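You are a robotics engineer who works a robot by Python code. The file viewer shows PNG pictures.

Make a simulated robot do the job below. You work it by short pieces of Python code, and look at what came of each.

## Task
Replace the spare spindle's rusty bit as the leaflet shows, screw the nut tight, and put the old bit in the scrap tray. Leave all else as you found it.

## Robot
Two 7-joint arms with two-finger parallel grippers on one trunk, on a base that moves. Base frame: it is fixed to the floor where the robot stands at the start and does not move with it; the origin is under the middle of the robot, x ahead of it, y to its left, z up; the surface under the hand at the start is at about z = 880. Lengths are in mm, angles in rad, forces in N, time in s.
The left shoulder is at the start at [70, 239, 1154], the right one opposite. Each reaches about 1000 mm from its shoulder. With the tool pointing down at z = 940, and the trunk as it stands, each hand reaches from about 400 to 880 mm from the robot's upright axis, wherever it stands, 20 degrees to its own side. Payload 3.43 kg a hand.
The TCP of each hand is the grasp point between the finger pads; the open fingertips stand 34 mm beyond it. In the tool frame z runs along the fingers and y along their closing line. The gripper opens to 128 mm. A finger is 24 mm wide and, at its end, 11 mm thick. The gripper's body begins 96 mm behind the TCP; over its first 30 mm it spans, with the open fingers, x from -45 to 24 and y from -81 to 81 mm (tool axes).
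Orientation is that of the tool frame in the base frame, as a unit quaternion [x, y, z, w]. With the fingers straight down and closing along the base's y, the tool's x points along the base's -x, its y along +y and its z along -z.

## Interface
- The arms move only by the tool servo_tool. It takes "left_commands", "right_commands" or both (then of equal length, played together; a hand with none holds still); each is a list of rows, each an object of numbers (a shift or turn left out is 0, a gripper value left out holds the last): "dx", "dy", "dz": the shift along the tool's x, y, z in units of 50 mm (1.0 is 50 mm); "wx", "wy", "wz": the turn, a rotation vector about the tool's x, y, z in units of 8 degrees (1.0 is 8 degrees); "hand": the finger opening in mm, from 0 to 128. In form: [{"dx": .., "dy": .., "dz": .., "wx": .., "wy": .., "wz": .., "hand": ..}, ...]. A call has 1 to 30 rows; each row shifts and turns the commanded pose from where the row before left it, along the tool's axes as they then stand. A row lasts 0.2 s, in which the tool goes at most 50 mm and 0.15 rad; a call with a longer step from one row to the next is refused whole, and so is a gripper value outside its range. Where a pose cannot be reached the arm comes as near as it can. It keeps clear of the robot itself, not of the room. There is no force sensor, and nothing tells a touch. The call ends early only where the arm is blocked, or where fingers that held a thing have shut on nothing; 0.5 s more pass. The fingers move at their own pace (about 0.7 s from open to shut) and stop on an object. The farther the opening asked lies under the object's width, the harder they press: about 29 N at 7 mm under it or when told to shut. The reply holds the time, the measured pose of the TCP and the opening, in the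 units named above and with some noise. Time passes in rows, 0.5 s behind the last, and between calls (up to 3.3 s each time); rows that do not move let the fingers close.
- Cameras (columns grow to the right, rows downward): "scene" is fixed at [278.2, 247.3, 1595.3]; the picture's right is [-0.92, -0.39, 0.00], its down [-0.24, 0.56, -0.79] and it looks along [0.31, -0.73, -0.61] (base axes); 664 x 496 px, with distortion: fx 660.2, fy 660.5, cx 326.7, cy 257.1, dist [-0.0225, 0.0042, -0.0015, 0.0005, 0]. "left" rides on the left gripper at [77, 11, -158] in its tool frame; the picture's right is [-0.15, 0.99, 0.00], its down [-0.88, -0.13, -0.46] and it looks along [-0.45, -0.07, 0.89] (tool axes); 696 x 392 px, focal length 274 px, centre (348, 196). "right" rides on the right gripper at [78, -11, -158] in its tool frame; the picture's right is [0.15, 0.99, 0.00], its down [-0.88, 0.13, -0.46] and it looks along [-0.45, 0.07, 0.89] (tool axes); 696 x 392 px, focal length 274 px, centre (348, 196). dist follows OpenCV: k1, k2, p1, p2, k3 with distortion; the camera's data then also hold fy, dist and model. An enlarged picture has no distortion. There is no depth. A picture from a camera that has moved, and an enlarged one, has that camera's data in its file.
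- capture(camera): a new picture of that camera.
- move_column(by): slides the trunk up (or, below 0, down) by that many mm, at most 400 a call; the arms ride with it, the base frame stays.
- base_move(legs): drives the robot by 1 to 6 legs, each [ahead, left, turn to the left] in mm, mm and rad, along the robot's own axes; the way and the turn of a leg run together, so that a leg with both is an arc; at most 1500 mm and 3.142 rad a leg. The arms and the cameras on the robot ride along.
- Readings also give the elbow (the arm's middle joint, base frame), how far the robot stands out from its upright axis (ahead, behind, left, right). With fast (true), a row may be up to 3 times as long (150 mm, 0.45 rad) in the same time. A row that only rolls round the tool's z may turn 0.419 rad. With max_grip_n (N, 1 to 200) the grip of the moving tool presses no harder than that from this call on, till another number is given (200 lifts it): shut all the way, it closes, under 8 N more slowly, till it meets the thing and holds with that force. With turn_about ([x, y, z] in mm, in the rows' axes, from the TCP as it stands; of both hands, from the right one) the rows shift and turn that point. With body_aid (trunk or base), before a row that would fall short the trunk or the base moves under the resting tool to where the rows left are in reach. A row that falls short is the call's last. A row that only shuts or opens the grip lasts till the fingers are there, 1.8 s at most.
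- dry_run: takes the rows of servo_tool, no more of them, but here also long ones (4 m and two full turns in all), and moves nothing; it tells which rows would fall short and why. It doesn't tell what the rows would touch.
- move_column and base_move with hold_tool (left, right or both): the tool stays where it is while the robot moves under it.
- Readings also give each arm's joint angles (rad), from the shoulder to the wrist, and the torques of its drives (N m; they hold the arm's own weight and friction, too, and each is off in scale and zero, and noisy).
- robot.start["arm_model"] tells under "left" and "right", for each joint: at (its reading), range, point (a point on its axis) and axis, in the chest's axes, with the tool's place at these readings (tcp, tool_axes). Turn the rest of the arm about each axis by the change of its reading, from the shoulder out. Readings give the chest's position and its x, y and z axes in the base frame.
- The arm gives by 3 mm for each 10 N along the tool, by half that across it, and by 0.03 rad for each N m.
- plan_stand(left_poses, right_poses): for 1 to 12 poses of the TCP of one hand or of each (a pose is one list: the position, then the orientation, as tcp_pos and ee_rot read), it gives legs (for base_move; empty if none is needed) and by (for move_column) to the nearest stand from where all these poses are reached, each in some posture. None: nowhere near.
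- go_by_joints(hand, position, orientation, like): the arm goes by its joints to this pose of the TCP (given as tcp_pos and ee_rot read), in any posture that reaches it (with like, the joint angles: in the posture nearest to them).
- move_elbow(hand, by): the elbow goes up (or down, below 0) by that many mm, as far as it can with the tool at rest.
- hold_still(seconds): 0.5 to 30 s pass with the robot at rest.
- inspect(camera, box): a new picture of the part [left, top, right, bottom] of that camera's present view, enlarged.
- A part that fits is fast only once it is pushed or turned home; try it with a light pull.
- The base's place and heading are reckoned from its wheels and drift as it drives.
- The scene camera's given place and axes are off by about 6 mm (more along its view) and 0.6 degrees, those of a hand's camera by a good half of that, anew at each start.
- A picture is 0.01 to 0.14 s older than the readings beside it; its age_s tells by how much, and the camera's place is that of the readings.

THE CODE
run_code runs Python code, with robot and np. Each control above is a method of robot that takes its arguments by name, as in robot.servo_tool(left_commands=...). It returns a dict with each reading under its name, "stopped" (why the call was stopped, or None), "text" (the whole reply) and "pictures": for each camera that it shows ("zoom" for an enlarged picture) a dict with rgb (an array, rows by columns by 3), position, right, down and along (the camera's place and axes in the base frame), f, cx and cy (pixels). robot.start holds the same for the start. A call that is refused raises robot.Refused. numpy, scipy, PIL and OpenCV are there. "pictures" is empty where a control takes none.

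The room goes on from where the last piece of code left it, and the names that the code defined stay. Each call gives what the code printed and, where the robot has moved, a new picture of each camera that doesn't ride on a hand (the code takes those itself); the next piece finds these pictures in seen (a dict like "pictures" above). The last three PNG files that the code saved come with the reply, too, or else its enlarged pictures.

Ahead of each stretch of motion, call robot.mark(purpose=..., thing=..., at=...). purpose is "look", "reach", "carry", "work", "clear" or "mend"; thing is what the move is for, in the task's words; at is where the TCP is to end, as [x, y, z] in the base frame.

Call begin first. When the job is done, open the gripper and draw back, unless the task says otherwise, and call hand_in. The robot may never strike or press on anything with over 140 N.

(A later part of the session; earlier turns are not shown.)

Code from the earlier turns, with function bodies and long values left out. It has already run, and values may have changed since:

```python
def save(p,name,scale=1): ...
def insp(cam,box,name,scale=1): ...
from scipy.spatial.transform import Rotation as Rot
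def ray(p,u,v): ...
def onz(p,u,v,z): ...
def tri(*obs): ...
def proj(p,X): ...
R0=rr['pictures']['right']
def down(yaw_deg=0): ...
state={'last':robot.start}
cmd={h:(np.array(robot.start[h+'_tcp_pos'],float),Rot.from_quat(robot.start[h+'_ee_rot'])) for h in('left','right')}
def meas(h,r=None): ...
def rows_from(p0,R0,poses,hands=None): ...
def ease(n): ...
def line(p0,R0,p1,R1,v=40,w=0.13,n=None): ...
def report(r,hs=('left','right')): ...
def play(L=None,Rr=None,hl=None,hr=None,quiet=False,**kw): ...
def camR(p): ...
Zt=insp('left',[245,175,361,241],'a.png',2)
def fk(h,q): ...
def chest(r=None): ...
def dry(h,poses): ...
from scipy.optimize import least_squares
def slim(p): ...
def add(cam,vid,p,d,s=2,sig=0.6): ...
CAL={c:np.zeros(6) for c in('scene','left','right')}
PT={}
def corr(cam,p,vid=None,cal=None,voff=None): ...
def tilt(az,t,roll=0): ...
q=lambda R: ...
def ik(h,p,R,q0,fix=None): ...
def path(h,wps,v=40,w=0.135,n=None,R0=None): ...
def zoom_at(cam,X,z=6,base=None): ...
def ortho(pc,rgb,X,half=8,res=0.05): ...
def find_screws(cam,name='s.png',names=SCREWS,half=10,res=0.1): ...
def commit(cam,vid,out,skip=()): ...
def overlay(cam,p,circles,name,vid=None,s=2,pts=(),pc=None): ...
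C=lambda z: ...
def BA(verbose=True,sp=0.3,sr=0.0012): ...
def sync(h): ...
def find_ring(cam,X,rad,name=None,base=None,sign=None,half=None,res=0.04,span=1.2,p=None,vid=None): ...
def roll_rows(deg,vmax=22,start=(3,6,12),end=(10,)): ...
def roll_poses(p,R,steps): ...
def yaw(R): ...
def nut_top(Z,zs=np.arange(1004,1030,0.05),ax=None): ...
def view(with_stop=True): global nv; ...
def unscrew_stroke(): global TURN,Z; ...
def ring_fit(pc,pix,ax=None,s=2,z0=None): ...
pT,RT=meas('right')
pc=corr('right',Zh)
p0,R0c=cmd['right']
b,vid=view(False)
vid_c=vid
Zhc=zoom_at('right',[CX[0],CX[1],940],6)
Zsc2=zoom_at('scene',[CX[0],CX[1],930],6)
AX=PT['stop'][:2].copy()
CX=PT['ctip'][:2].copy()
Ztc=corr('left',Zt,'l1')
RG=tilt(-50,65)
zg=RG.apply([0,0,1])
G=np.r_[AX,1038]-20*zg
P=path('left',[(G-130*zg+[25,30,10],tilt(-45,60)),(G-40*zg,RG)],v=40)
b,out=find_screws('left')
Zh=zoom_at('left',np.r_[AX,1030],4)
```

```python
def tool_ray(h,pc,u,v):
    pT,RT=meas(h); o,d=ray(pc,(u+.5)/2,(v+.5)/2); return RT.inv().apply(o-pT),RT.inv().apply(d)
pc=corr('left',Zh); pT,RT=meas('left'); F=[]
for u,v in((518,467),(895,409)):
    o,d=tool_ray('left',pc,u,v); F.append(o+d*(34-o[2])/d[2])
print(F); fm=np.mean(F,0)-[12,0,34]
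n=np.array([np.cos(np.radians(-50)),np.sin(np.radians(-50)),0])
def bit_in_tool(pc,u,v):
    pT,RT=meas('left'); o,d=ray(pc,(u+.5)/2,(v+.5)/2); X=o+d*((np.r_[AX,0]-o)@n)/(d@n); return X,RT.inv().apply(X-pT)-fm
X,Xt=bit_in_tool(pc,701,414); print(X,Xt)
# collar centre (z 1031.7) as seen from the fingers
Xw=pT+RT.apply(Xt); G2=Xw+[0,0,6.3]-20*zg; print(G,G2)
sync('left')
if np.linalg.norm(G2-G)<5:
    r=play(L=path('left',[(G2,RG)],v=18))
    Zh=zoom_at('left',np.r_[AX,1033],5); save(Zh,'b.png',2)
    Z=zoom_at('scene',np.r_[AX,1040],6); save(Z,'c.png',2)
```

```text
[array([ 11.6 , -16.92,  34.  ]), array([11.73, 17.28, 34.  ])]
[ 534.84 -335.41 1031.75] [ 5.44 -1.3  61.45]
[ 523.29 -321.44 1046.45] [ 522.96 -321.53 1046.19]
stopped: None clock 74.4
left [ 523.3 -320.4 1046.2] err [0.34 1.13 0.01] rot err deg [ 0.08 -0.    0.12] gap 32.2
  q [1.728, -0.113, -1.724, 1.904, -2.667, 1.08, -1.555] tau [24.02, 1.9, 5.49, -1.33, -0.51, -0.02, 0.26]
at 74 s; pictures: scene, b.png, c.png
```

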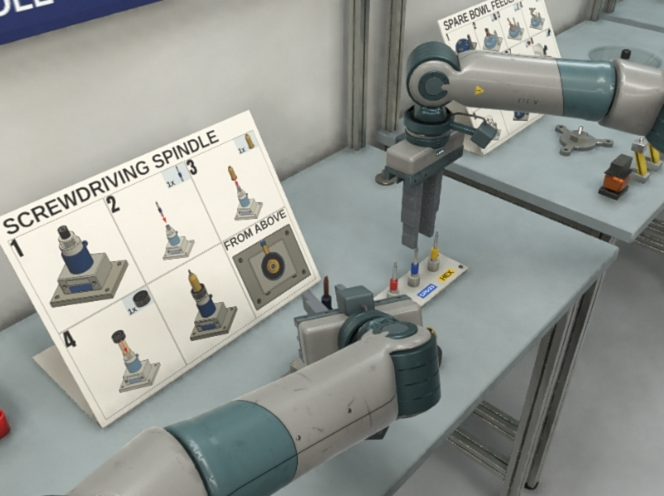

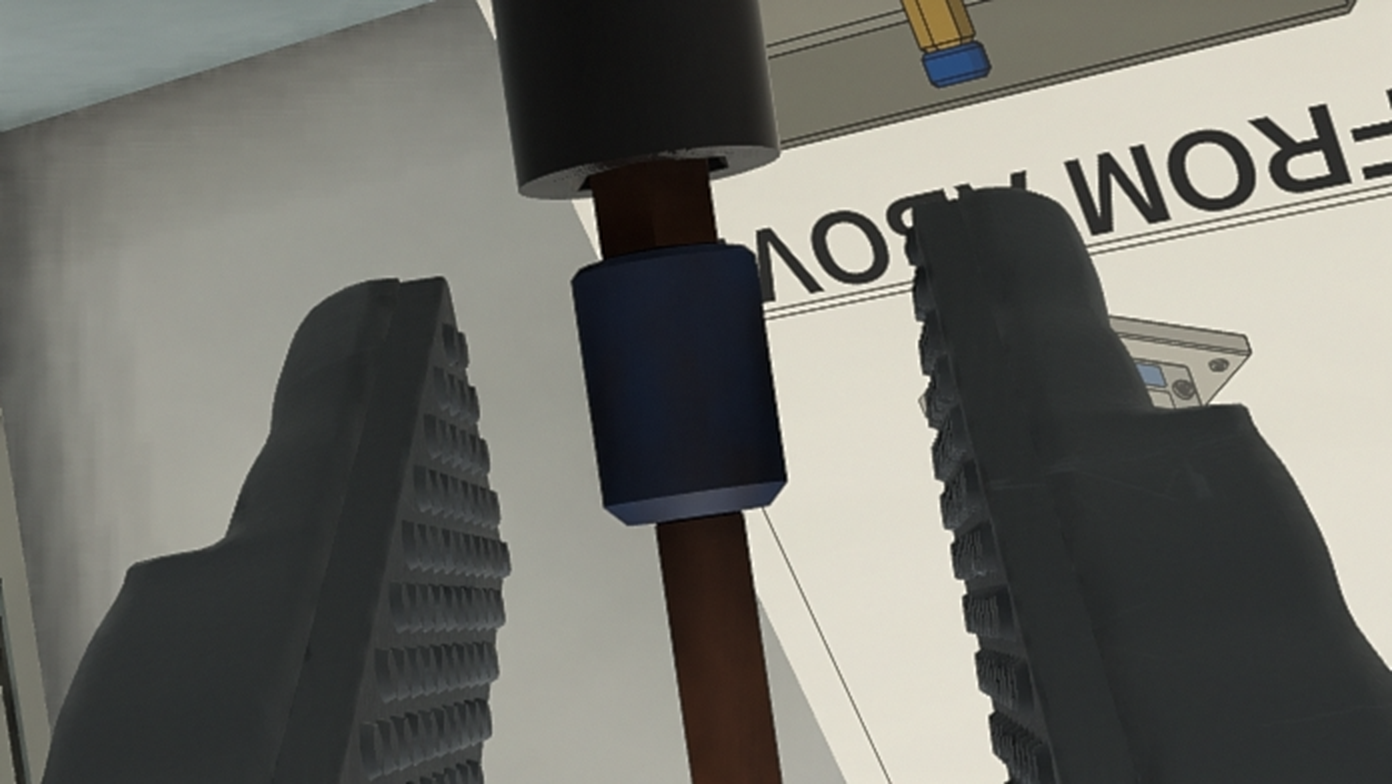

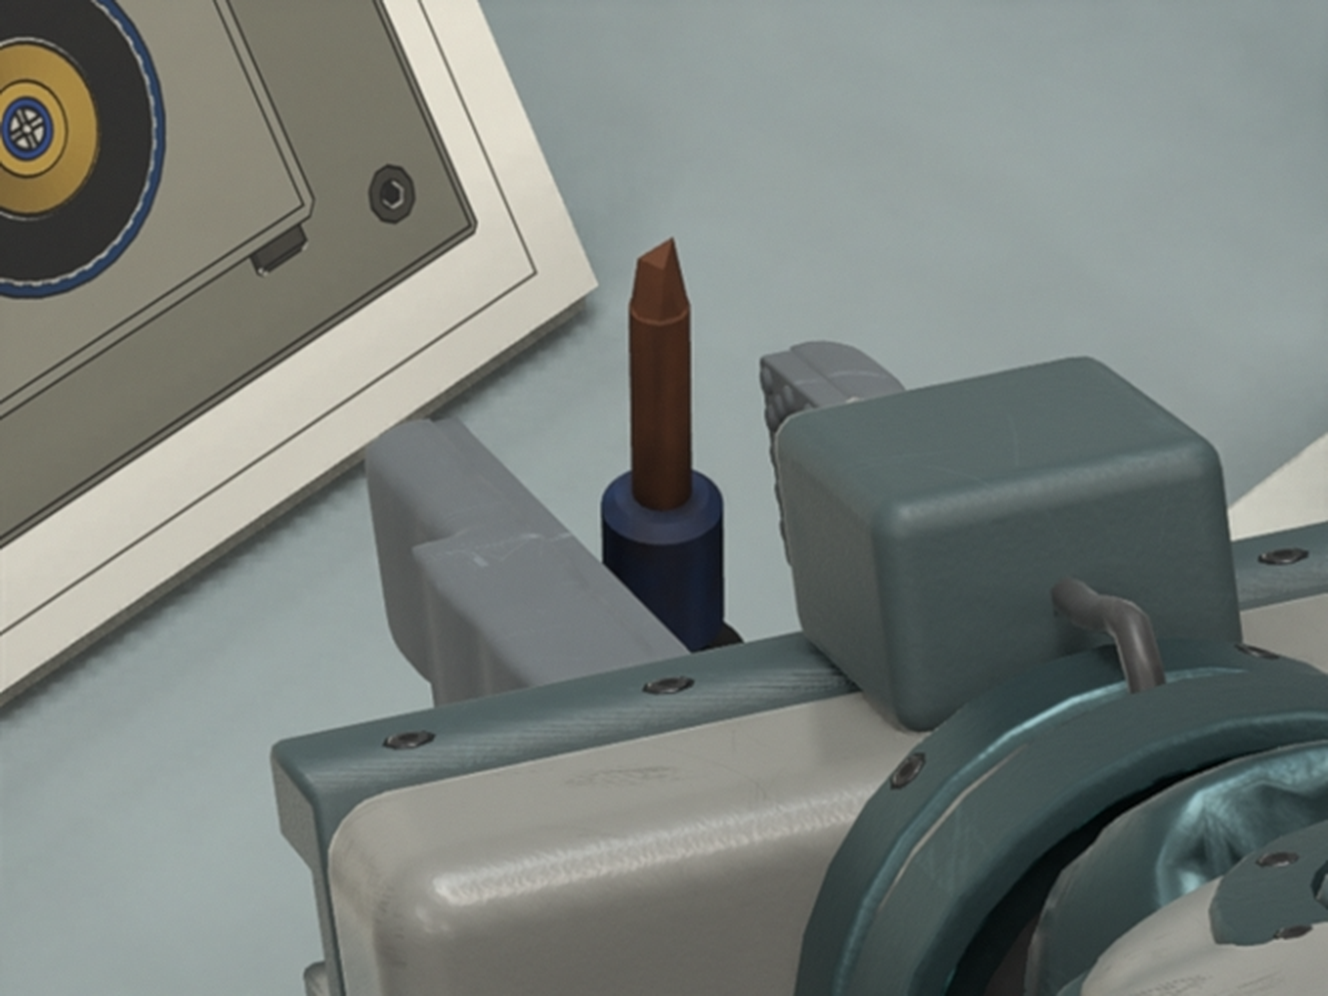

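```python
X,Xt=bit_in_tool(corr('left',Zh),679,381); print(X,Xt)
p0,R0c=cmd['left']; p1=p0+R0c.apply([0,float(np.clip(Xt[1],-1.5,1.5)),0])
robot.mark(purpose='work',thing='rusty bit',at=(p1+[0,0,40]).tolist())
P=[(p1,R0c),(p1,R0c)]+[(p1+[0,0,d],R0c) for d in(1.5,3.5,6,9)]
r=play(L=P,hl=[22,0,None,None,None,None])
Zh=zoom_at('left',np.r_[AX,1030],5); save(Zh,'b.png',2)
```

```text
[ 534.25 -335.91 1031.63] [ 5.52 -1.81 23.31]
stopped: None clock 76.3
left [ 522.4 -322.5 1055.3] err [ 0.59 -0.01  0.11] rot err deg [ 0.04 -0.09  0.15] gap 11.6
  q [1.745, -0.113, -1.714, 1.904, -2.646, 1.082, -1.56] tau [23.69, 1.51, 6.74, -0.76, -0.29, -0.15, 0.28]
at 76 s; pictures: scene, b.png
```

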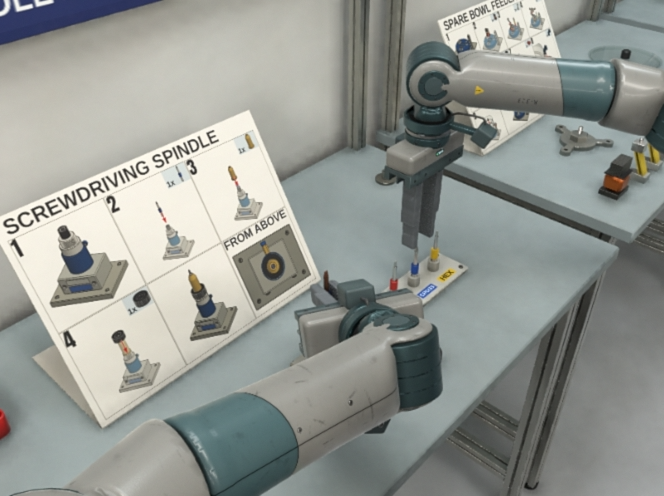

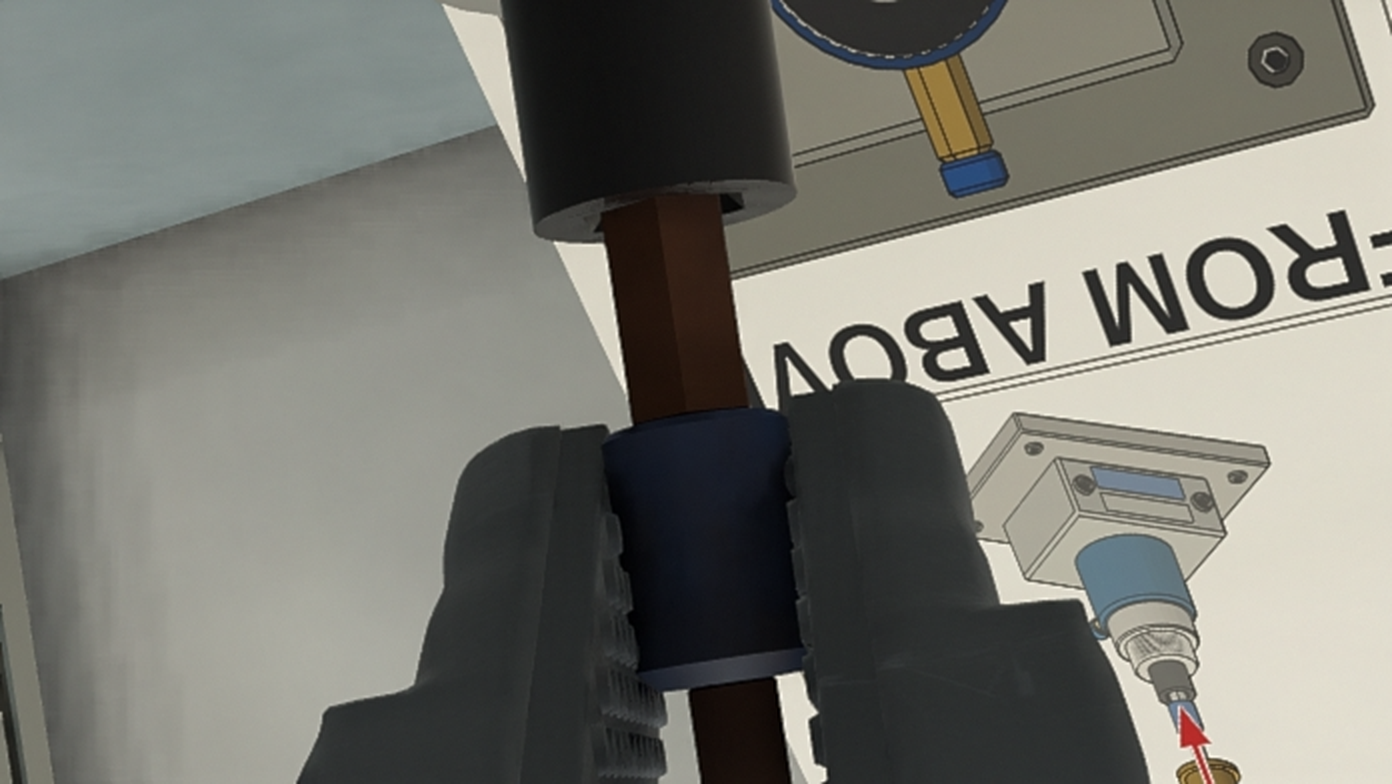

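```python
p0,R0c=cmd['left']; p1=p0+R0c.apply([0,0.3,0])
r=play(L=[(p1+[0,0,d],R0c) for d in(3,6,10,15,23,32)])
Zob=zoom_at('left',np.r_[AX,1042],4); save(Zob,'b.png',2)
```

```text
stopped: None clock 77.9
left [ 522.5 -322.  1086.6] err [ 0.46  0.3  -0.59] rot err deg [ 0.08 -0.    0.12] gap 11.6
  q [1.801, -0.106, -1.672, 1.902, -2.569, 1.075, -1.585] tau [23.8, 3.6, 6.61, -2.39, -0.35, -0.02, 0.23]
at 78 s; pictures: scene, b.png
```

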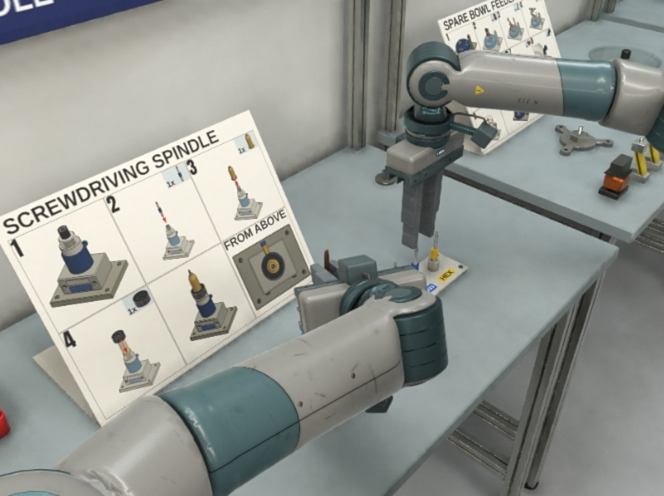

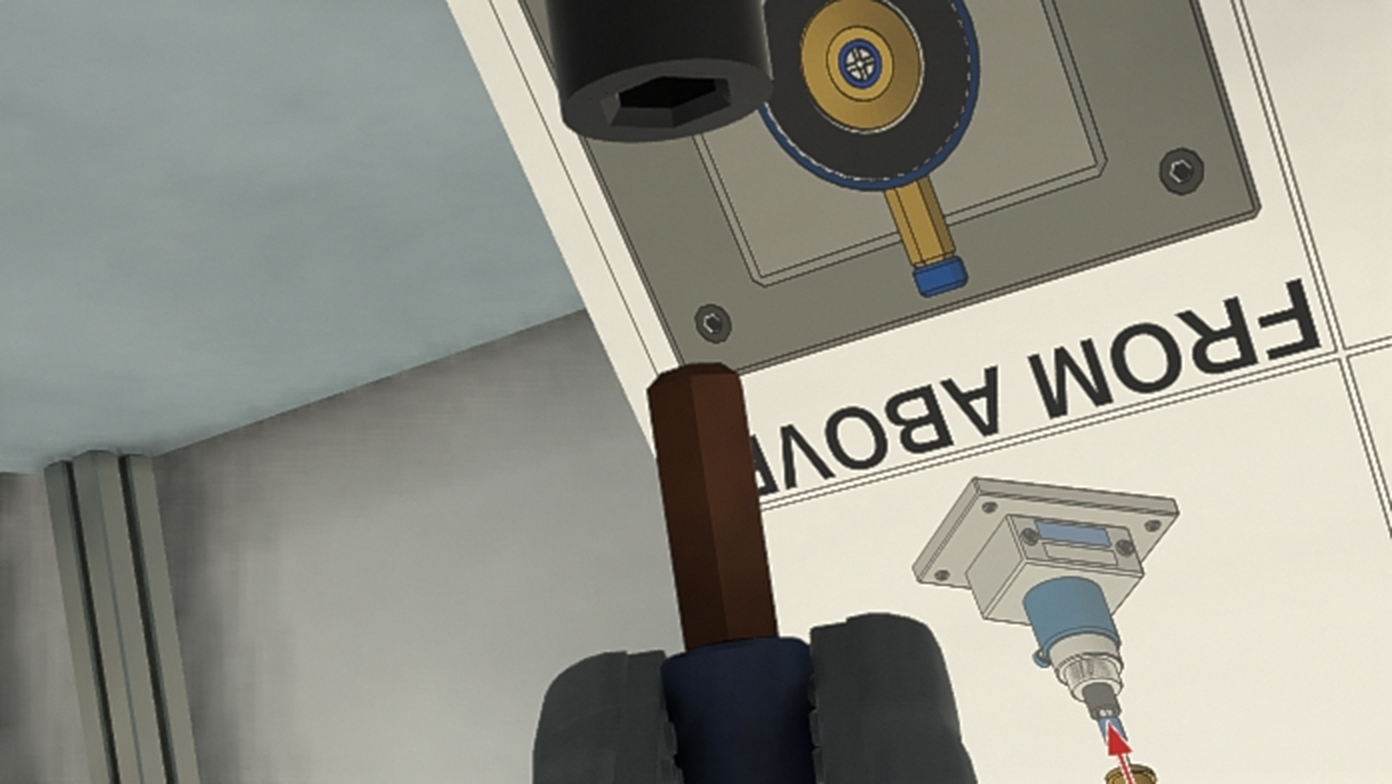

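```python
pc=corr('left',Zob)
Xe,Et=bit_in_tool(pc,693,371); Xc,Ct=bit_in_tool(pc,732,650); print(Xe,Et,Xc,Ct,np.linalg.norm(Xe-Xc))
RTr=tilt(-17,46,45); u=RTr.apply((Ct-Et)/np.linalg.norm(Ct-Et)); print('bit direction',u)
uh=u[:2]/np.linalg.norm(u[:2]); End=np.r_[np.array([955,-33])-30*uh,889]; T=End-RTr.apply(Et); print(End,T)
sync('left')
P=path('left',[([540,-230,1095],tilt(-45,63,5)),([680,-50,1075],tilt(-28,55,25)),([860,-15,1035],tilt(-19,49,40)),(T+[-8,2,55],RTr)],v=42)
print(len(P),robot.dry_run(left_commands=rows_from(*cmd['left'],P+[(T,RTr)]))['text'])
robot.mark(purpose='carry',thing='old bit to the scrap tray',at=T.tolist())
r=play(L=P)
b=robot.capture(camera='left')['pictures']['left']; save(b,'l.png',2); Ltr=b
Zsock=zoom_at('scene',np.r_[AX,1017],6); save(Zsock,'c.png',2)
```

```text
[ 534.48 -335.71 1040.  ] [34.84  0.1  36.23] [ 534.44 -335.74 1064.08] [13.03  0.07 26.04] 24.076788553507573
bit direction [0.32 0.57 0.76]
[940.27 -59.13 889.  ] [938.93 -33.04 931.94]
16 every row is in reach
stopped: None clock 82.5
left [932.8 -32.8 987.2] err [ 1.87 -1.76  0.26] rot err deg [ 0.05 -0.02 -0.06] gap 11.6
  q [1.567, 0.056, -1.56, 0.822, -2.019, 0.874, -1.726] tau [33.49, 0.03, 3.78, -0.37, 0.07, -0.65, 0.16]
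at 83 s; pictures: scene, l.png, c.png
```

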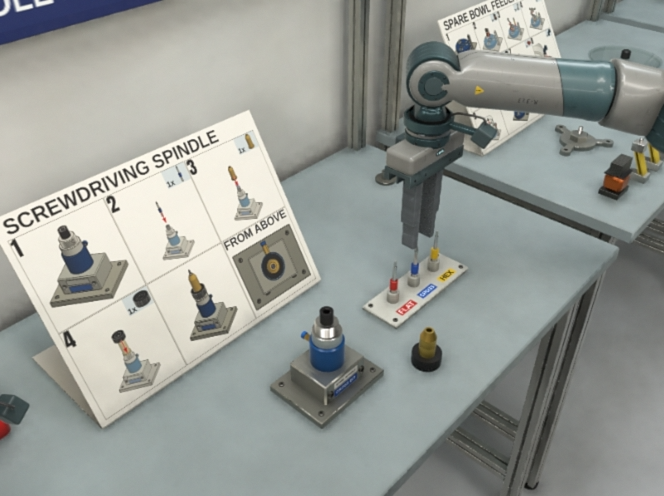

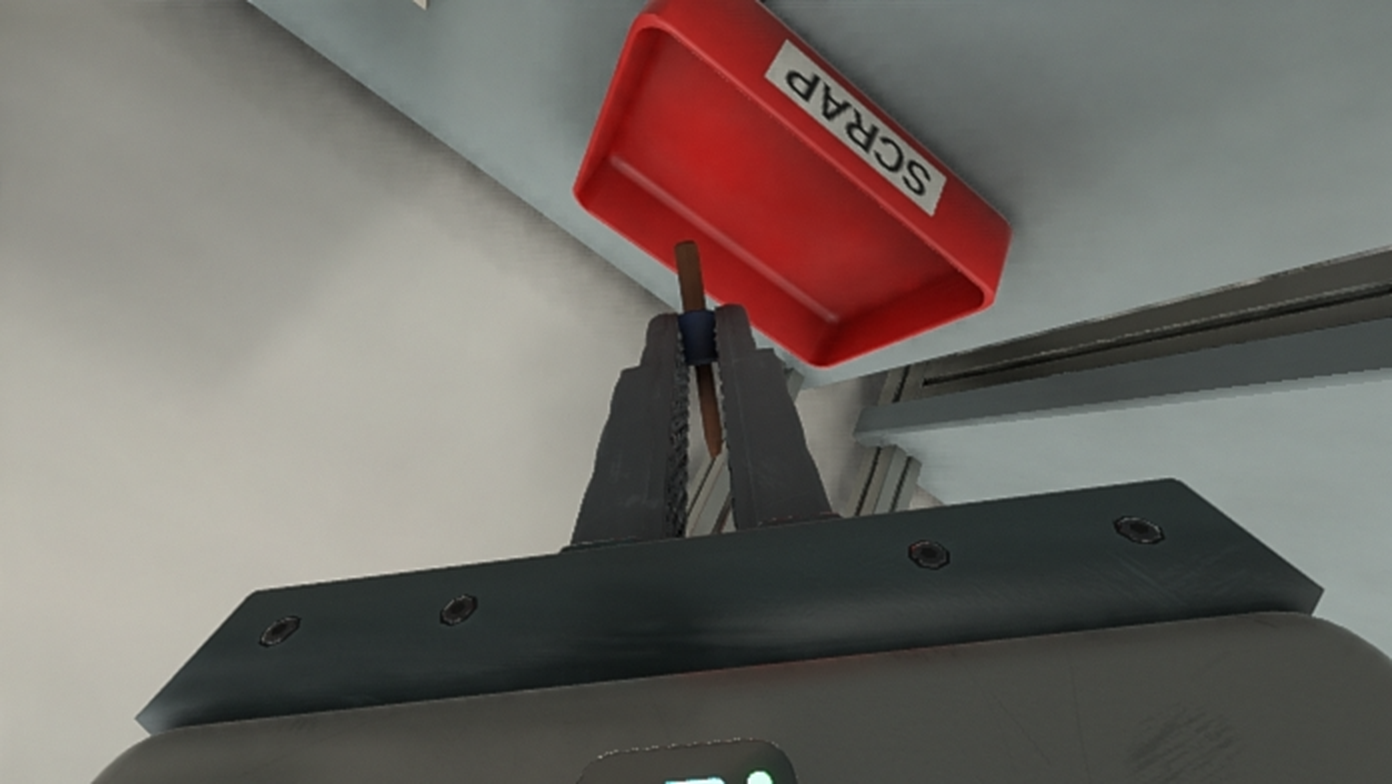

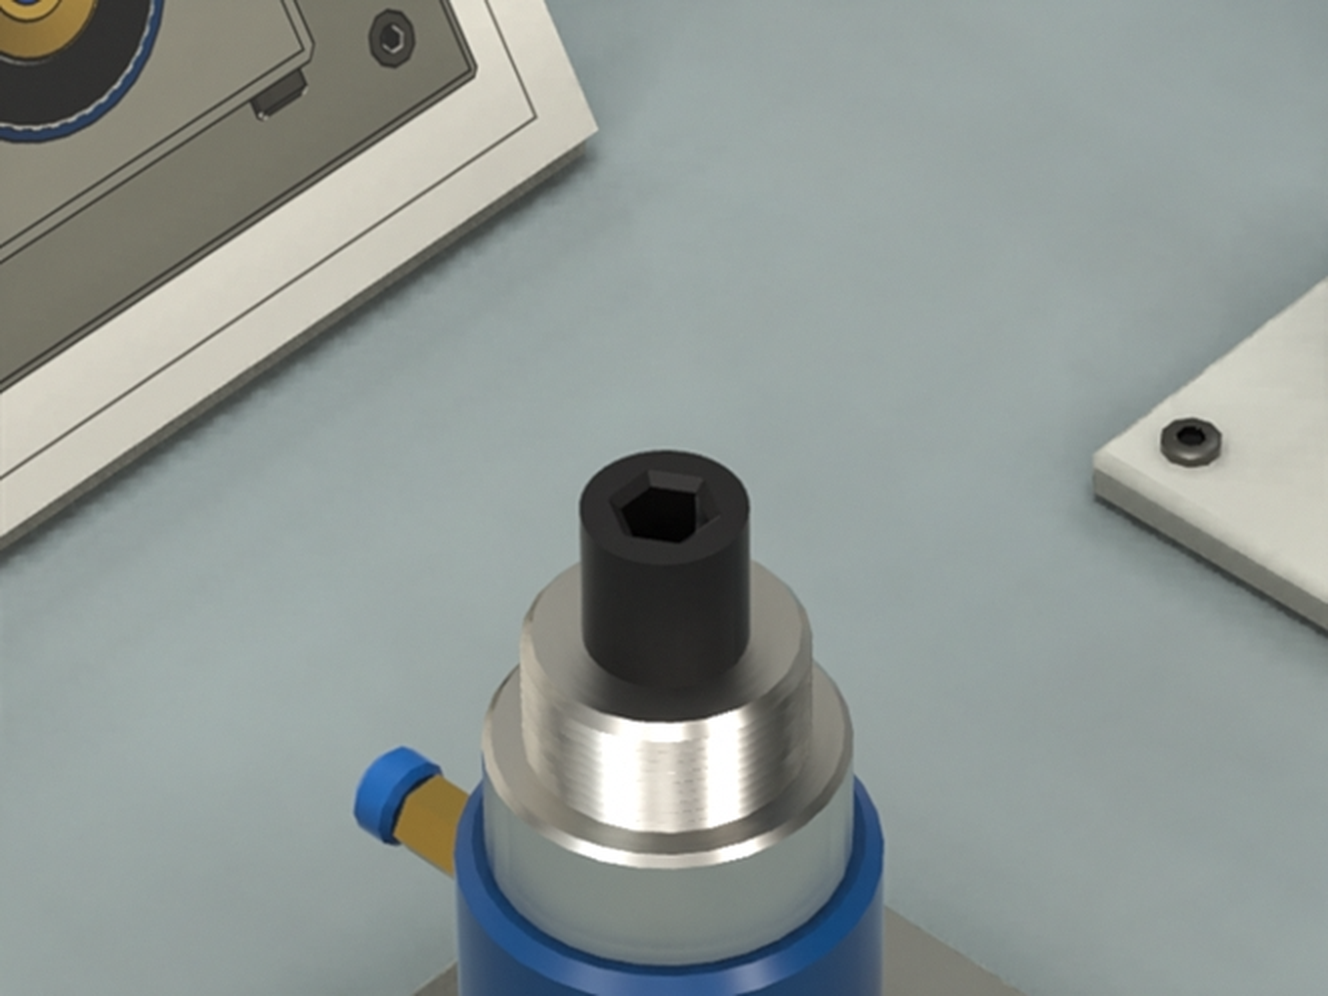

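```python
pc=corr('left',Ltr)
cs=[tri((pc,a[0]/2,a[1]/2),(Ztc,b_[0]/2,b_[1]/2)) for a,b_ in(((994,298),(977,337)),((820,367),(945,664)),((573,191),(260,641)))]
print(cs); ctr=(cs[0][0]+cs[2][0])/2; print('centre',ctr)
print('floor',tri((pc,612/2,160/2),(Ztc,295/2,530/2)),tri((pc,830/2,320/2),(Ztc,925/2,552/2)))
if np.linalg.norm(ctr[:2]-[955,-33])<8:
    sync('left')
    r=play(L=path('left',[(T,RTr)],v=20))
    robot.mark(purpose='clear',thing='old bit',at=(T+[-70,22,90]).tolist())
    zt=RTr.apply([0,0,1])
    P=[cmd['left']]*3+path('left',[(T-45*zt+[0,0,12],RTr),(T+[-70,22,90],tilt(-17,40,35))],v=30)
    r=play(L=P,hl=[18,30]+[None]*(len(P)-2))
    b=robot.capture(camera='left')['pictures']['left']; save(b,'l.png',2)
```

```text
[(array([928.68,  46.45, 909.58]), [2.0, 2.0]), (array([1032.09,   18.73,  908.71]), [1.5, 1.5]), (array([1029.5 , -143.27,  879.43]), [1.4, 1.4])]
centre [979.09 -48.41 894.5 ]
floor (array([1007.79, -127.85,  866.34]), [0.2, 0.2]) (array([1029.32,   14.02,  879.85]), [0.1, 0.1])
at 83 s; pictures: none, as the robot has not moved
```

```python
for z in(906,910,914):
    c4=np.array([onz(pc,u/2,v/2,z)[:2] for u,v in((994,298),(820,367),(573,191),(645,14))]); print(z,c4.round(0).tolist(),c4.mean(0))
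print('front bottom',onz(pc,1008/2,222/2,880.5),onz(pc,765/2,2/2,880.5))
print('floor back',onz(pc,612/2,160/2,884),onz(pc,830/2,320/2,884))
```

```text
906 [[930.0, 48.0], [1034.0, 20.0], [990.0, -128.0], [890.0, -98.0]] [960.98 -39.47]
910 [[925.0, 46.0], [1027.0, 18.0], [984.0, -125.0], [887.0, -96.0]] [955.74 -39.31]
914 [[921.0, 43.0], [1020.0, 17.0], [978.0, -123.0], [883.0, -94.0]] [950.51 -39.14]
front bottom [920.29  39.95 880.5 ] [888.34 -69.21 880.5 ]
floor back [ 985.33 -119.04  884.  ] [1022.93   12.88  884.  ]
at 83 s; pictures: none, as the robot has not moved
```

```python
sync('left'); T=T+[1,-4,0]
robot.mark(purpose='carry',thing='old bit to the scrap tray',at=T.tolist())
r=play(L=path('left',[(T,RTr)],v=20))
robot.mark(purpose='clear',thing='old bit',at=(T+[-130,60,130]).tolist())
zt=RTr.apply([0,0,1])
P=[cmd['left']]*3+path('left',[(T-45*zt+[0,0,12],RTr),(T+[-130,60,130],tilt(-20,32,25))],v=32)
r=play(L=P,hl=[18,30]+[None]*(len(P)-2))
b=robot.capture(camera='left')['pictures']['left']; save(b,'l.png',2)
Zh=zoom_at('left',[955,-38,890],3); save(Zh,'b.png',2)
```

```text
stopped: None clock 83.8
left [938.5 -37.2 933.1] err [-1.43 -0.16  1.16] rot err deg [ 0.01 -0.    0.05] gap 11.6
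  q [1.496, 0.01, -1.58, 0.724, -2.039, 0.792, -1.751] tau [32.81, -0.77, 2.85, -0.78, 0.15, -0.72, 0.22]
stopped: None clock 87.1
left [ 809.    23.  1061.9] err [-0.93  0.04 -0.04] rot err deg [-0.22 -0.08 -0.28] gap 29.6
  q [1.747, 0.304, -1.573, 1.314, -1.777, 1.22, -1.995] tau [30.36, -0.34, 6.1, -2.2, 0.18, -0.43, 0.22]
at 87 s; pictures: scene, l.png, b.png
```

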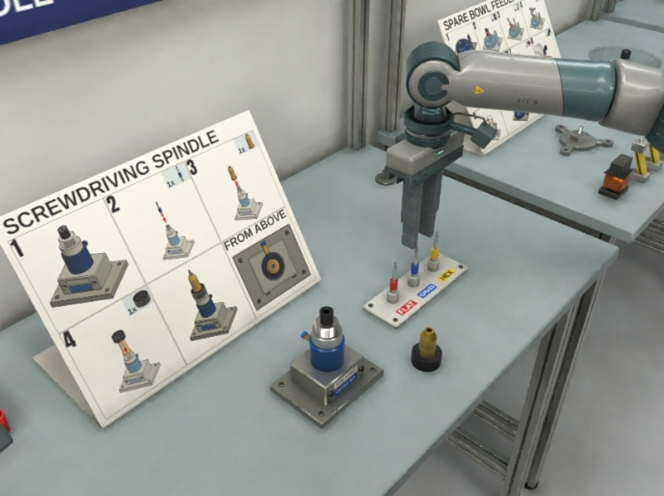

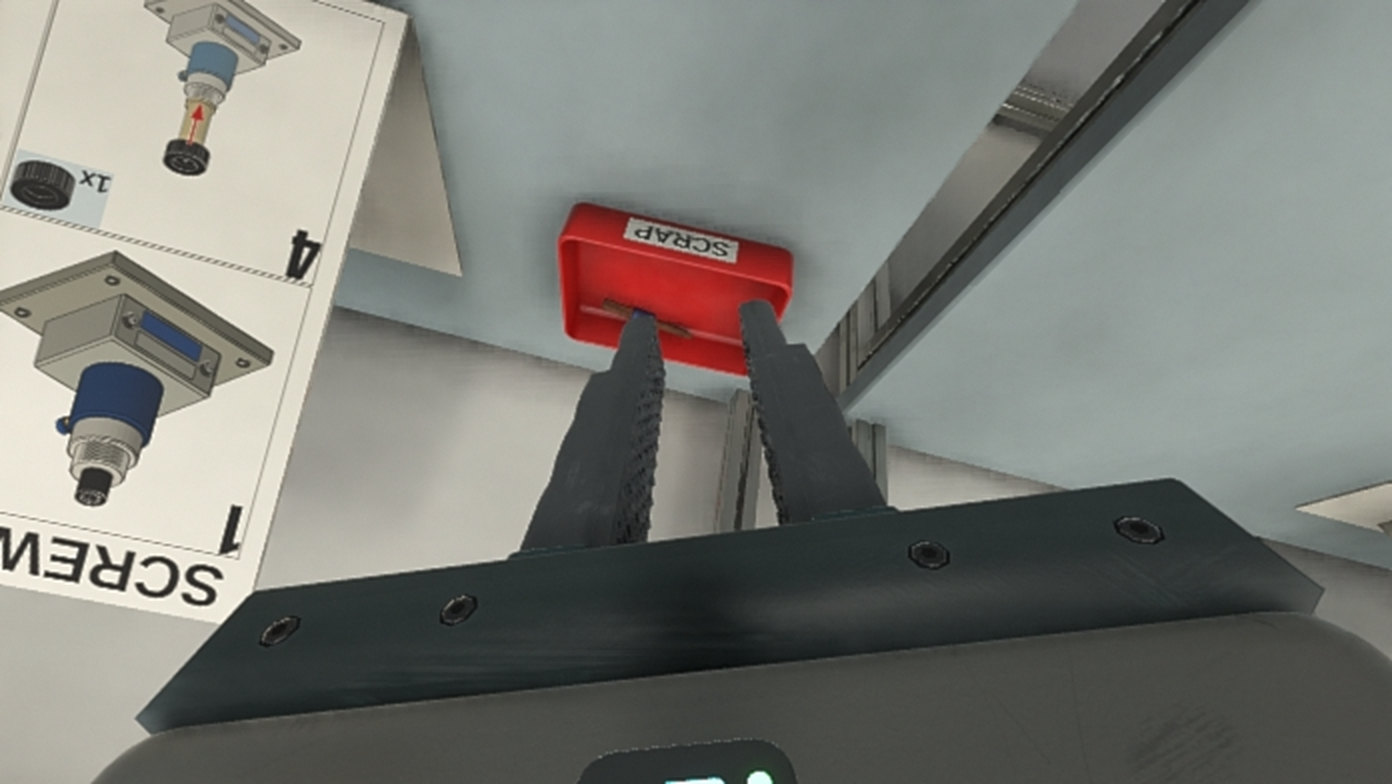

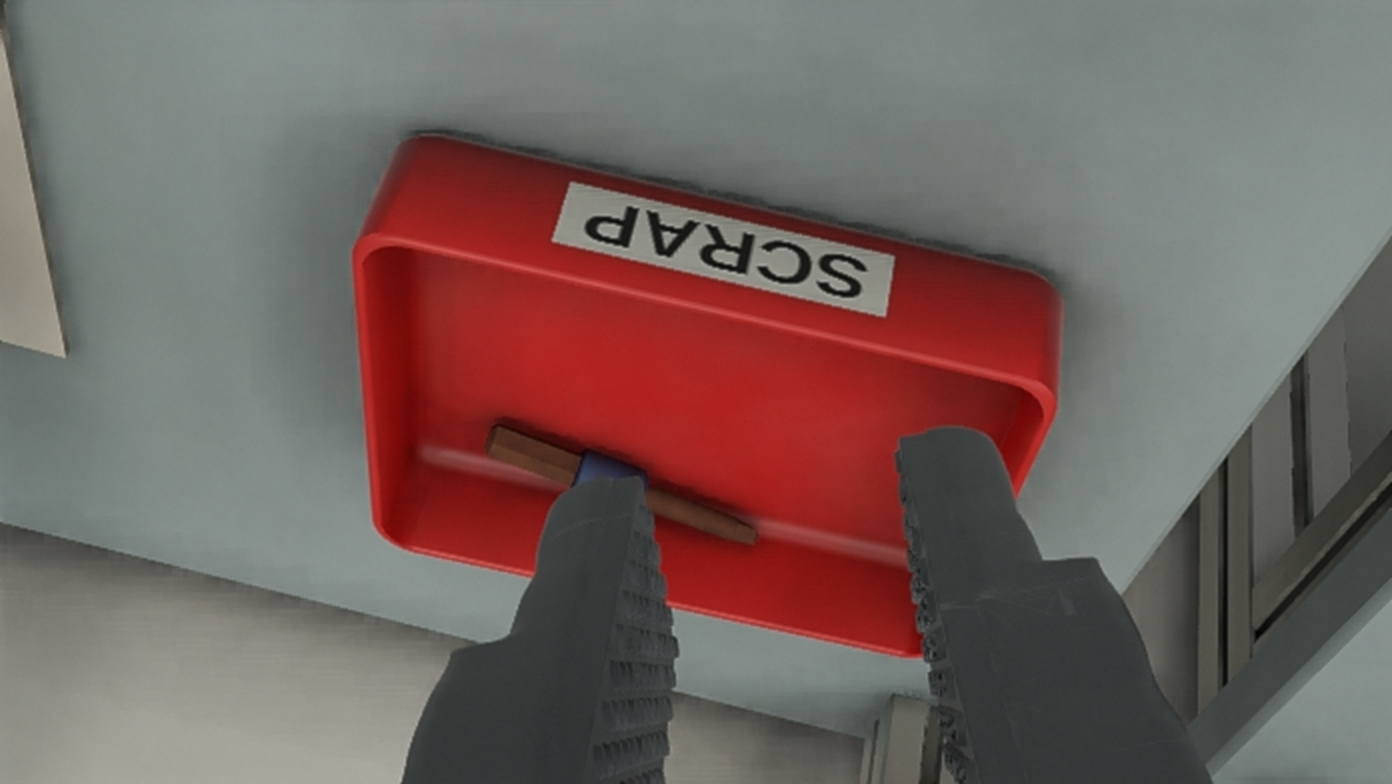

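```python
pc=corr('scene',Zsock)
H6=np.array([onz(pc,(u+.5)/2,(v+.5)/2,1017.1)[:2] for u,v in[(610,504),(650,470),(704,478),(721,516),(680,545),(626,540)]]); c=H6.mean(0)
print('socket centre',c-AX,'corner angles mod 60',np.degrees(np.arctan2(*(H6-c).T[::-1]))%60,np.linalg.norm(H6-c,axis=1))
HE=[]
def he_add(p,r):
    pT,RT=meas('right',r); HE.append((RT.inv().apply(p['position']-pT),RT.inv()*camR(p)))
he_add(R0,robot.start)
def true_pose(b,vid):
    t=np.mean([h[0] for h in HE],0); R=Rot.concatenate([h[1] for h in HE]).mean()
    c=CAL['right']; t=t+R.apply(c[:3]); R=R*Rot.from_rotvec(c[3:])
    pc=corr('right',b,vid); RT=camR(pc)*R.inv(); return pc['position']-RT.apply(t),RT
def locate():
    b,vid=view(False); he_add(b,state['last']); BA(False,sp=0.7,sr=0.002); p,R=true_pose(b,vid)
    print('true',p,'yaw',round(yaw(R),2),'tool z',R.apply([0,0,1000]),'reading',meas('right')[0]); return b,vid,p,R
b,vid,pt,Rt_=locate(); print([h[0] for h in HE])
Zh=zoom_at('right',[CX[0],CX[1],940],6)
Y,rad,o=find_ring('right',np.r_[CX,906.4],10,'a.png',p=Zh,vid=vid); print('post',Y,rad)
Y2,rad,o=find_ring('right',np.r_[CX,928.8],6.5,'b.png',p=Zh,vid=vid); print('collar',Y2,rad)
Y3,rad,o=find_ring('scene',np.r_[CX,928.8],6.5,'c.png'); print('collar scene',Y3,rad)
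print(PT['ctip'])
```

```text
socket centre [-0.12  0.32] corner angles mod 60 [15.39  7.97 12.65 11.65  8.56 12.92] [6.01 6.48 6.46 6.14 6.03 6.5 ]
{'sFR': [0.51, 0.74], 'sBR': [0.52, 0.62], 'rFL': [0.4, 0.61], 'rFR': [0.29, 0.55], 'rBR': [0.3, 0.52], 'rBL': [0.34, 0.57]}
rms px 0.152 n 115 worst [('r0', 'ctip', [-0.7, -0.4]), ('r0', 'sFR', [0.5, -0.2]), ('r0', 'rBR', [0.1, 0.5])]
plate centre [ 535.07 -335.32  893.5 ] stop [ 534.98 -335.31 1060.96] [0.28 0.3  0.39] ctip [ 486.57 -583.82  965.69]
true [ 486.1  -586.83 1010.6 ] yaw -20.1 tool z [    1.35     0.49 -1000.  ] reading [ 486.2 -586.3 1011. ]
[array([  77.92,   -9.18, -157.96]), array([  77.28,   -9.23, -157.45])]
post [ 486.34 -583.8   906.4 ] 9.961879489282751
collar [ 486.37 -583.81  928.8 ] 6.4604364993729915
collar scene [ 486.38 -582.96  928.8 ] 6.419421988252728
[ 486.57 -583.82  965.69]
at 87 s; pictures: a.png, b.png, c.png
```

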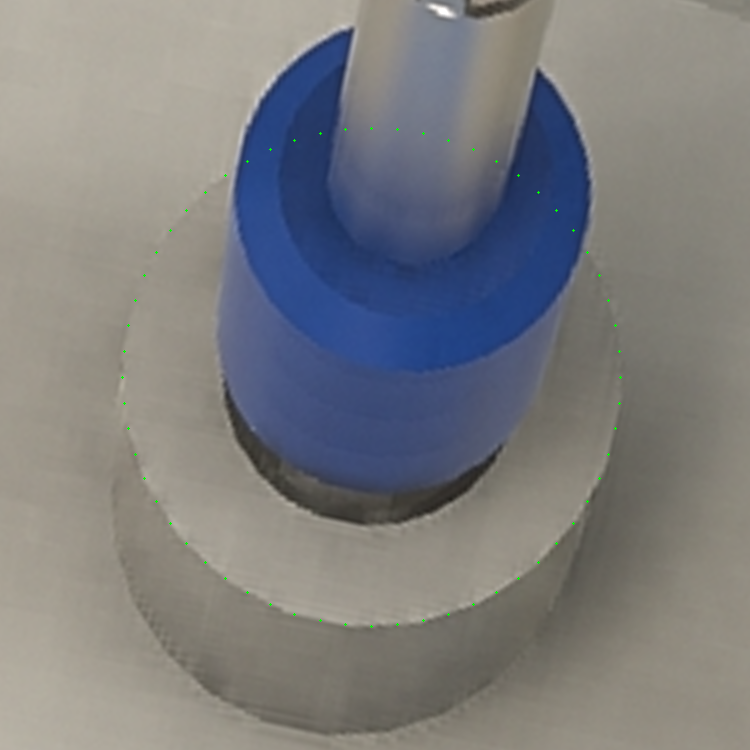

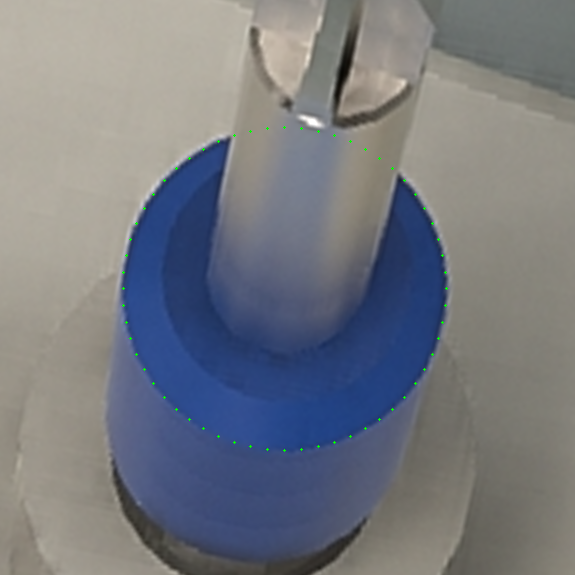

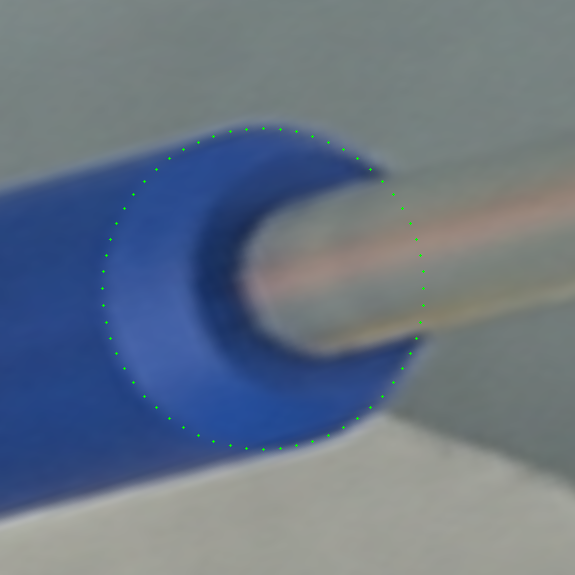

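```python
CX=np.array([486.4,-583.8]); cmd['right']=(pt,Rt_)
robot.mark(purpose='reach',thing='new cross bit',at=[CX[0],CX[1],947])
r=play(Rr=path('right',[(np.r_[CX,985],down(-19.6)),(np.r_[CX,947],down(-19.6))],v=20),hr=None)
b,vid,pt,Rt_=locate()
Zh=zoom_at('right',[CX[0],CX[1],935],6); save(Zh,'b.png',2)
Z=zoom_at('scene',[CX[0],CX[1],925],6); save(Z,'c.png',2)
```

```text
stopped: None clock 88.6
right [ 486.4 -581.7  946.2] err [ 0.   2.1 -0.8] rot err deg [ 0.    0.   -0.21] gap 31.6
  q [-0.768, 1.742, 0.73, 1.787, -1.463, 1.497, -2.47] tau [18.0, 20.26, 6.43, -0.68, -0.09, -0.04, 0.04]
{'sFR': [0.25, 0.32], 'sBR': [0.31, 0.24], 'rFL': [0.16, 0.12], 'rFR': [0.04, 0.04], 'rBR': [0.02, 0.05], 'rBL': [0.19, 0.1]}
rms px 0.149 n 121 worst [('r0', 'ctip', [-0.7, -0.4]), ('r0', 'sFR', [0.5, -0.2]), ('r0', 'rFR', [-0.2, 0.4])]
plate centre [ 535.08 -335.32  893.5 ] stop [ 534.98 -335.31 1060.93] [0.28 0.3  0.36] ctip [ 486.6  -583.82  965.66]
true [ 486.21 -582.91  946.56] yaw -19.67 tool z [    0.34     1.07 -1000.  ] reading [ 486.4 -581.7  946.2]
at 89 s; pictures: scene, s.png, b.png, c.png
```

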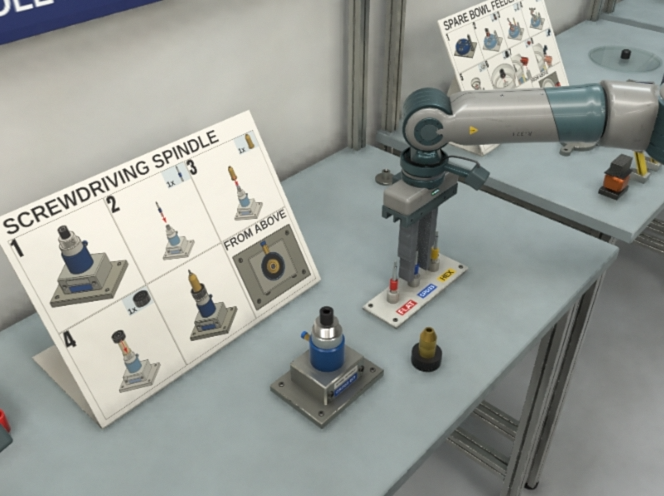

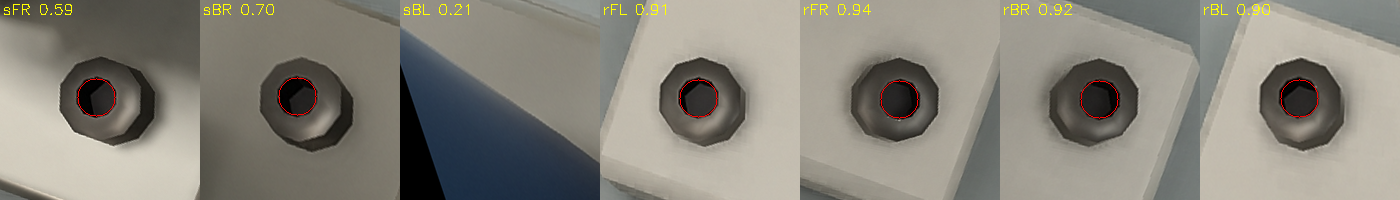

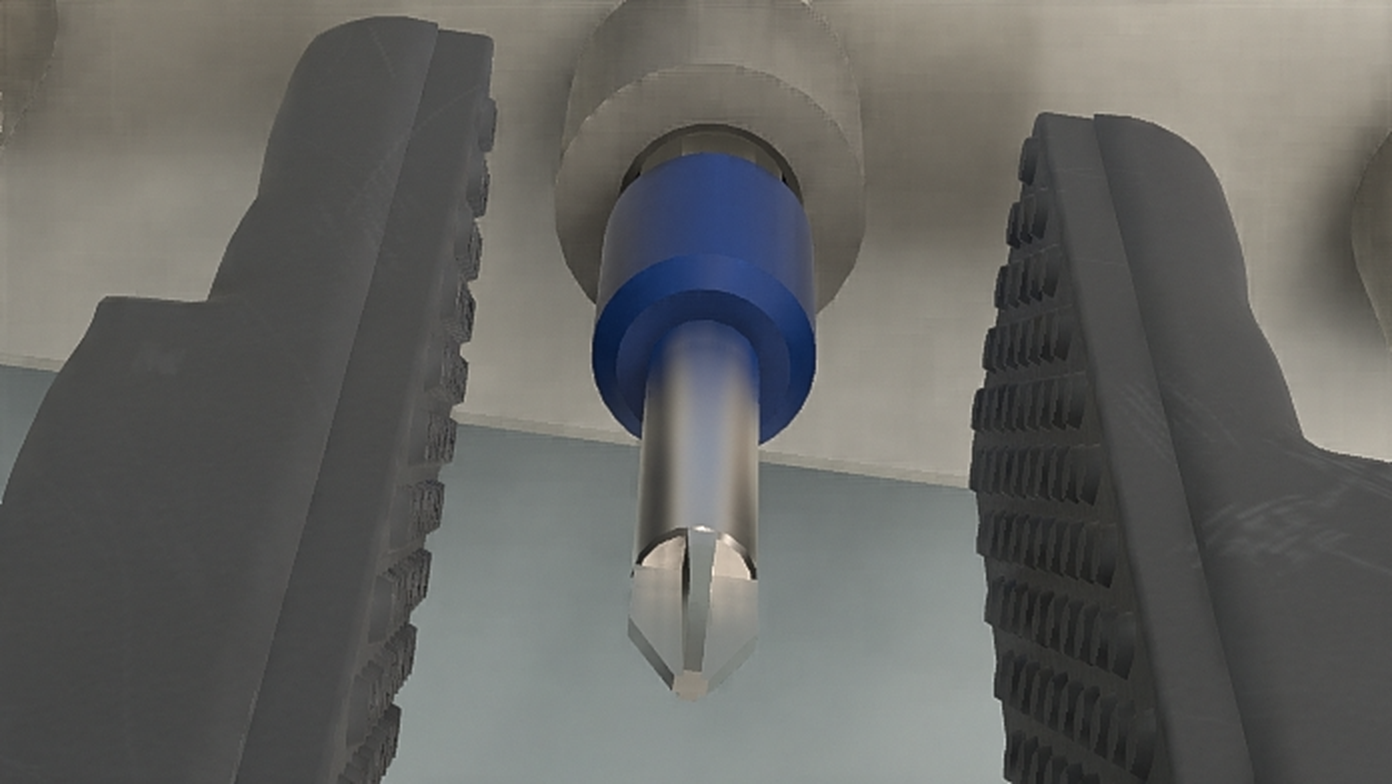

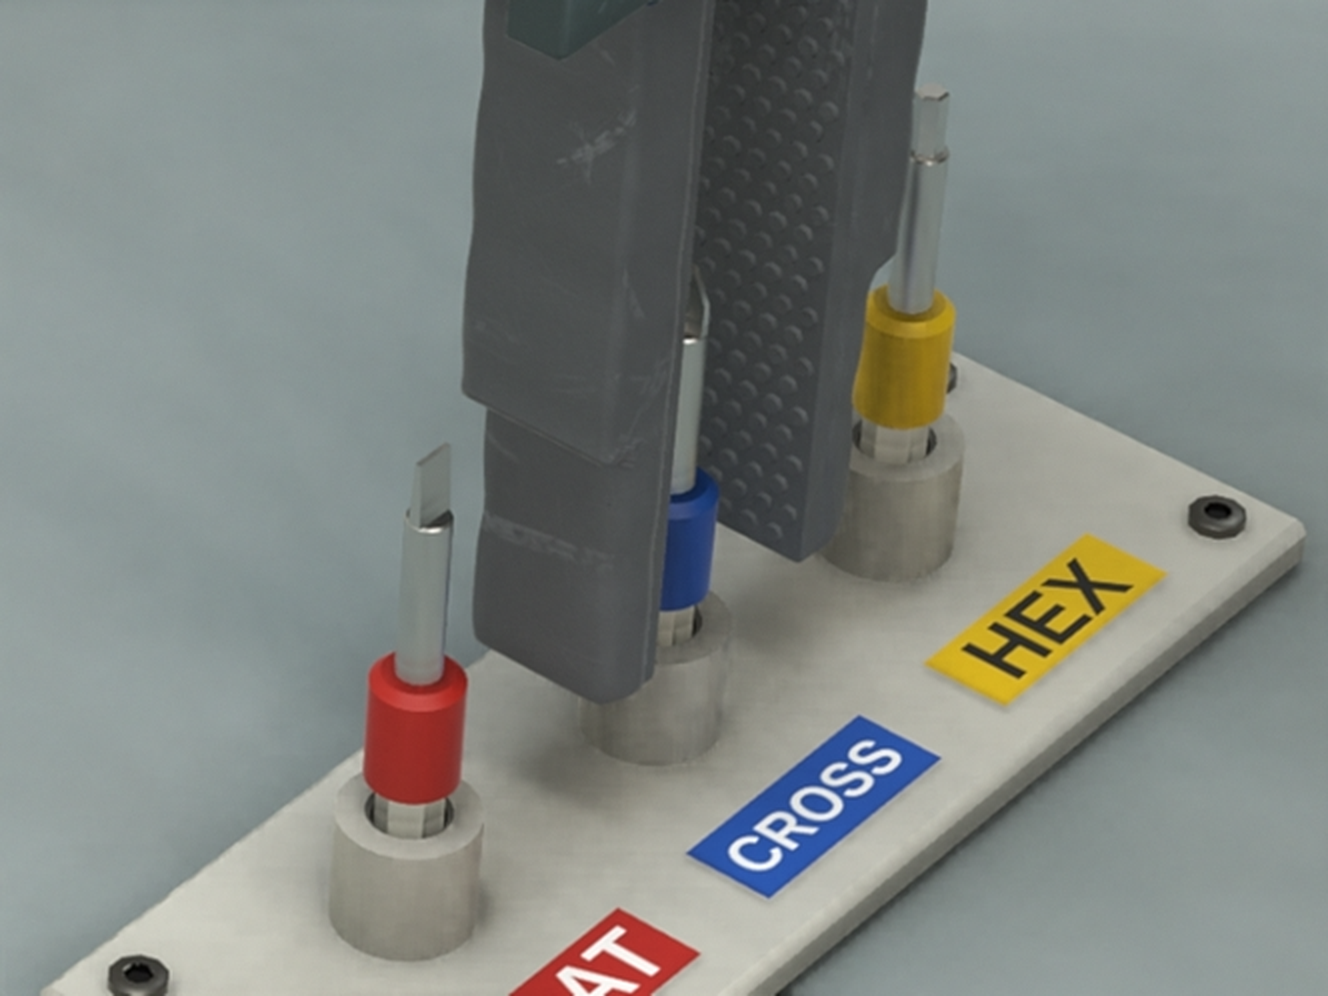

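```python
def in_tool(pc,pt,Rt_,u,v,z):
    o,d=ray(pc,(u+.5)/2,(v+.5)/2); o=Rt_.inv().apply(o-pt); d=Rt_.inv().apply(d); return o+d*(z-o[2])/d[2]
pc=corr('right',Zh,vid)
F=[in_tool(pc,pt,Rt_,u,v,34) for u,v in((493,37),(1036,113))]; FM=np.mean(F,0)-[12,0,34]; print(F,FM)
Bt=in_tool(pc,pt,Rt_,704.5,352,pt[2]-928.6); print(Bt)
dy=float(np.clip(Bt[1]-FM[1],-2,2)); print(dy)
cmd['right']=(pt,Rt_); p1=pt+Rt_.apply([0,dy,0])+[0,0,0.3]; R1=down(-19.6)
r=play(Rr=[(p1,R1),(p1,R1),(p1,R1)],hr=[22,17,0],quiet=True)
robot.mark(purpose='carry',thing='new cross bit',at=[AX[0],AX[1],1080])
r=play(Rr=[(p1+[0,0,d],R1) for d in(2,5,9,14,20,28)])
b,vid,pt,Rt_=locate()
Zh=zoom_at('right',[CX[0],CX[1],935+24],6); save(Zh,'b.png',2)
Z=zoom_at('scene',[CX[0],CX[1],925],6); save(Z,'c.png',2)
```

```text
[array([ 11.43, -15.51,  34.  ]), array([11.29, 17.73, 34.  ])] [-0.64  1.11  0.  ]
[-0.12 -0.81 17.96]
-1.9204636242381463
stopped: None clock 91.3
right [ 485.6 -584.4  976.1] err [0.04 0.31 1.24] rot err deg [-0.13 -0.09 -0.21] gap 11.8
  q [-0.768, 1.737, 0.81, 1.778, -1.454, 1.578, -2.473] tau [19.27, 20.79, 6.59, -1.11, 0.04, 0.12, -0.08]
{'sFR': [1.46, -0.08], 'sBR': [1.67, -0.1], 'rFL': [1.34, -0.32], 'rFR': [0.97, -0.53], 'rBR': [1.08, -0.67], 'rBL': [1.45, -0.36]}
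rms px 0.146 n 127 worst [('r0', 'ctip', [-0.7, -0.4]), ('r0', 'sFR', [0.5, -0.2]), ('r0', 'rBR', [0.1, 0.5])]
plate centre [ 535.08 -335.37  893.51] stop [ 534.98 -335.34 1060.94] [0.27 0.3  0.35] ctip [ 486.73 -583.89  965.67]
true [ 485.32 -584.69  975.38] yaw -19.69 tool z [    1.18    -2.06 -1000.  ] reading [ 485.6 -584.4  976.1]
at 91 s; pictures: scene, s.png, b.png, c.png
```

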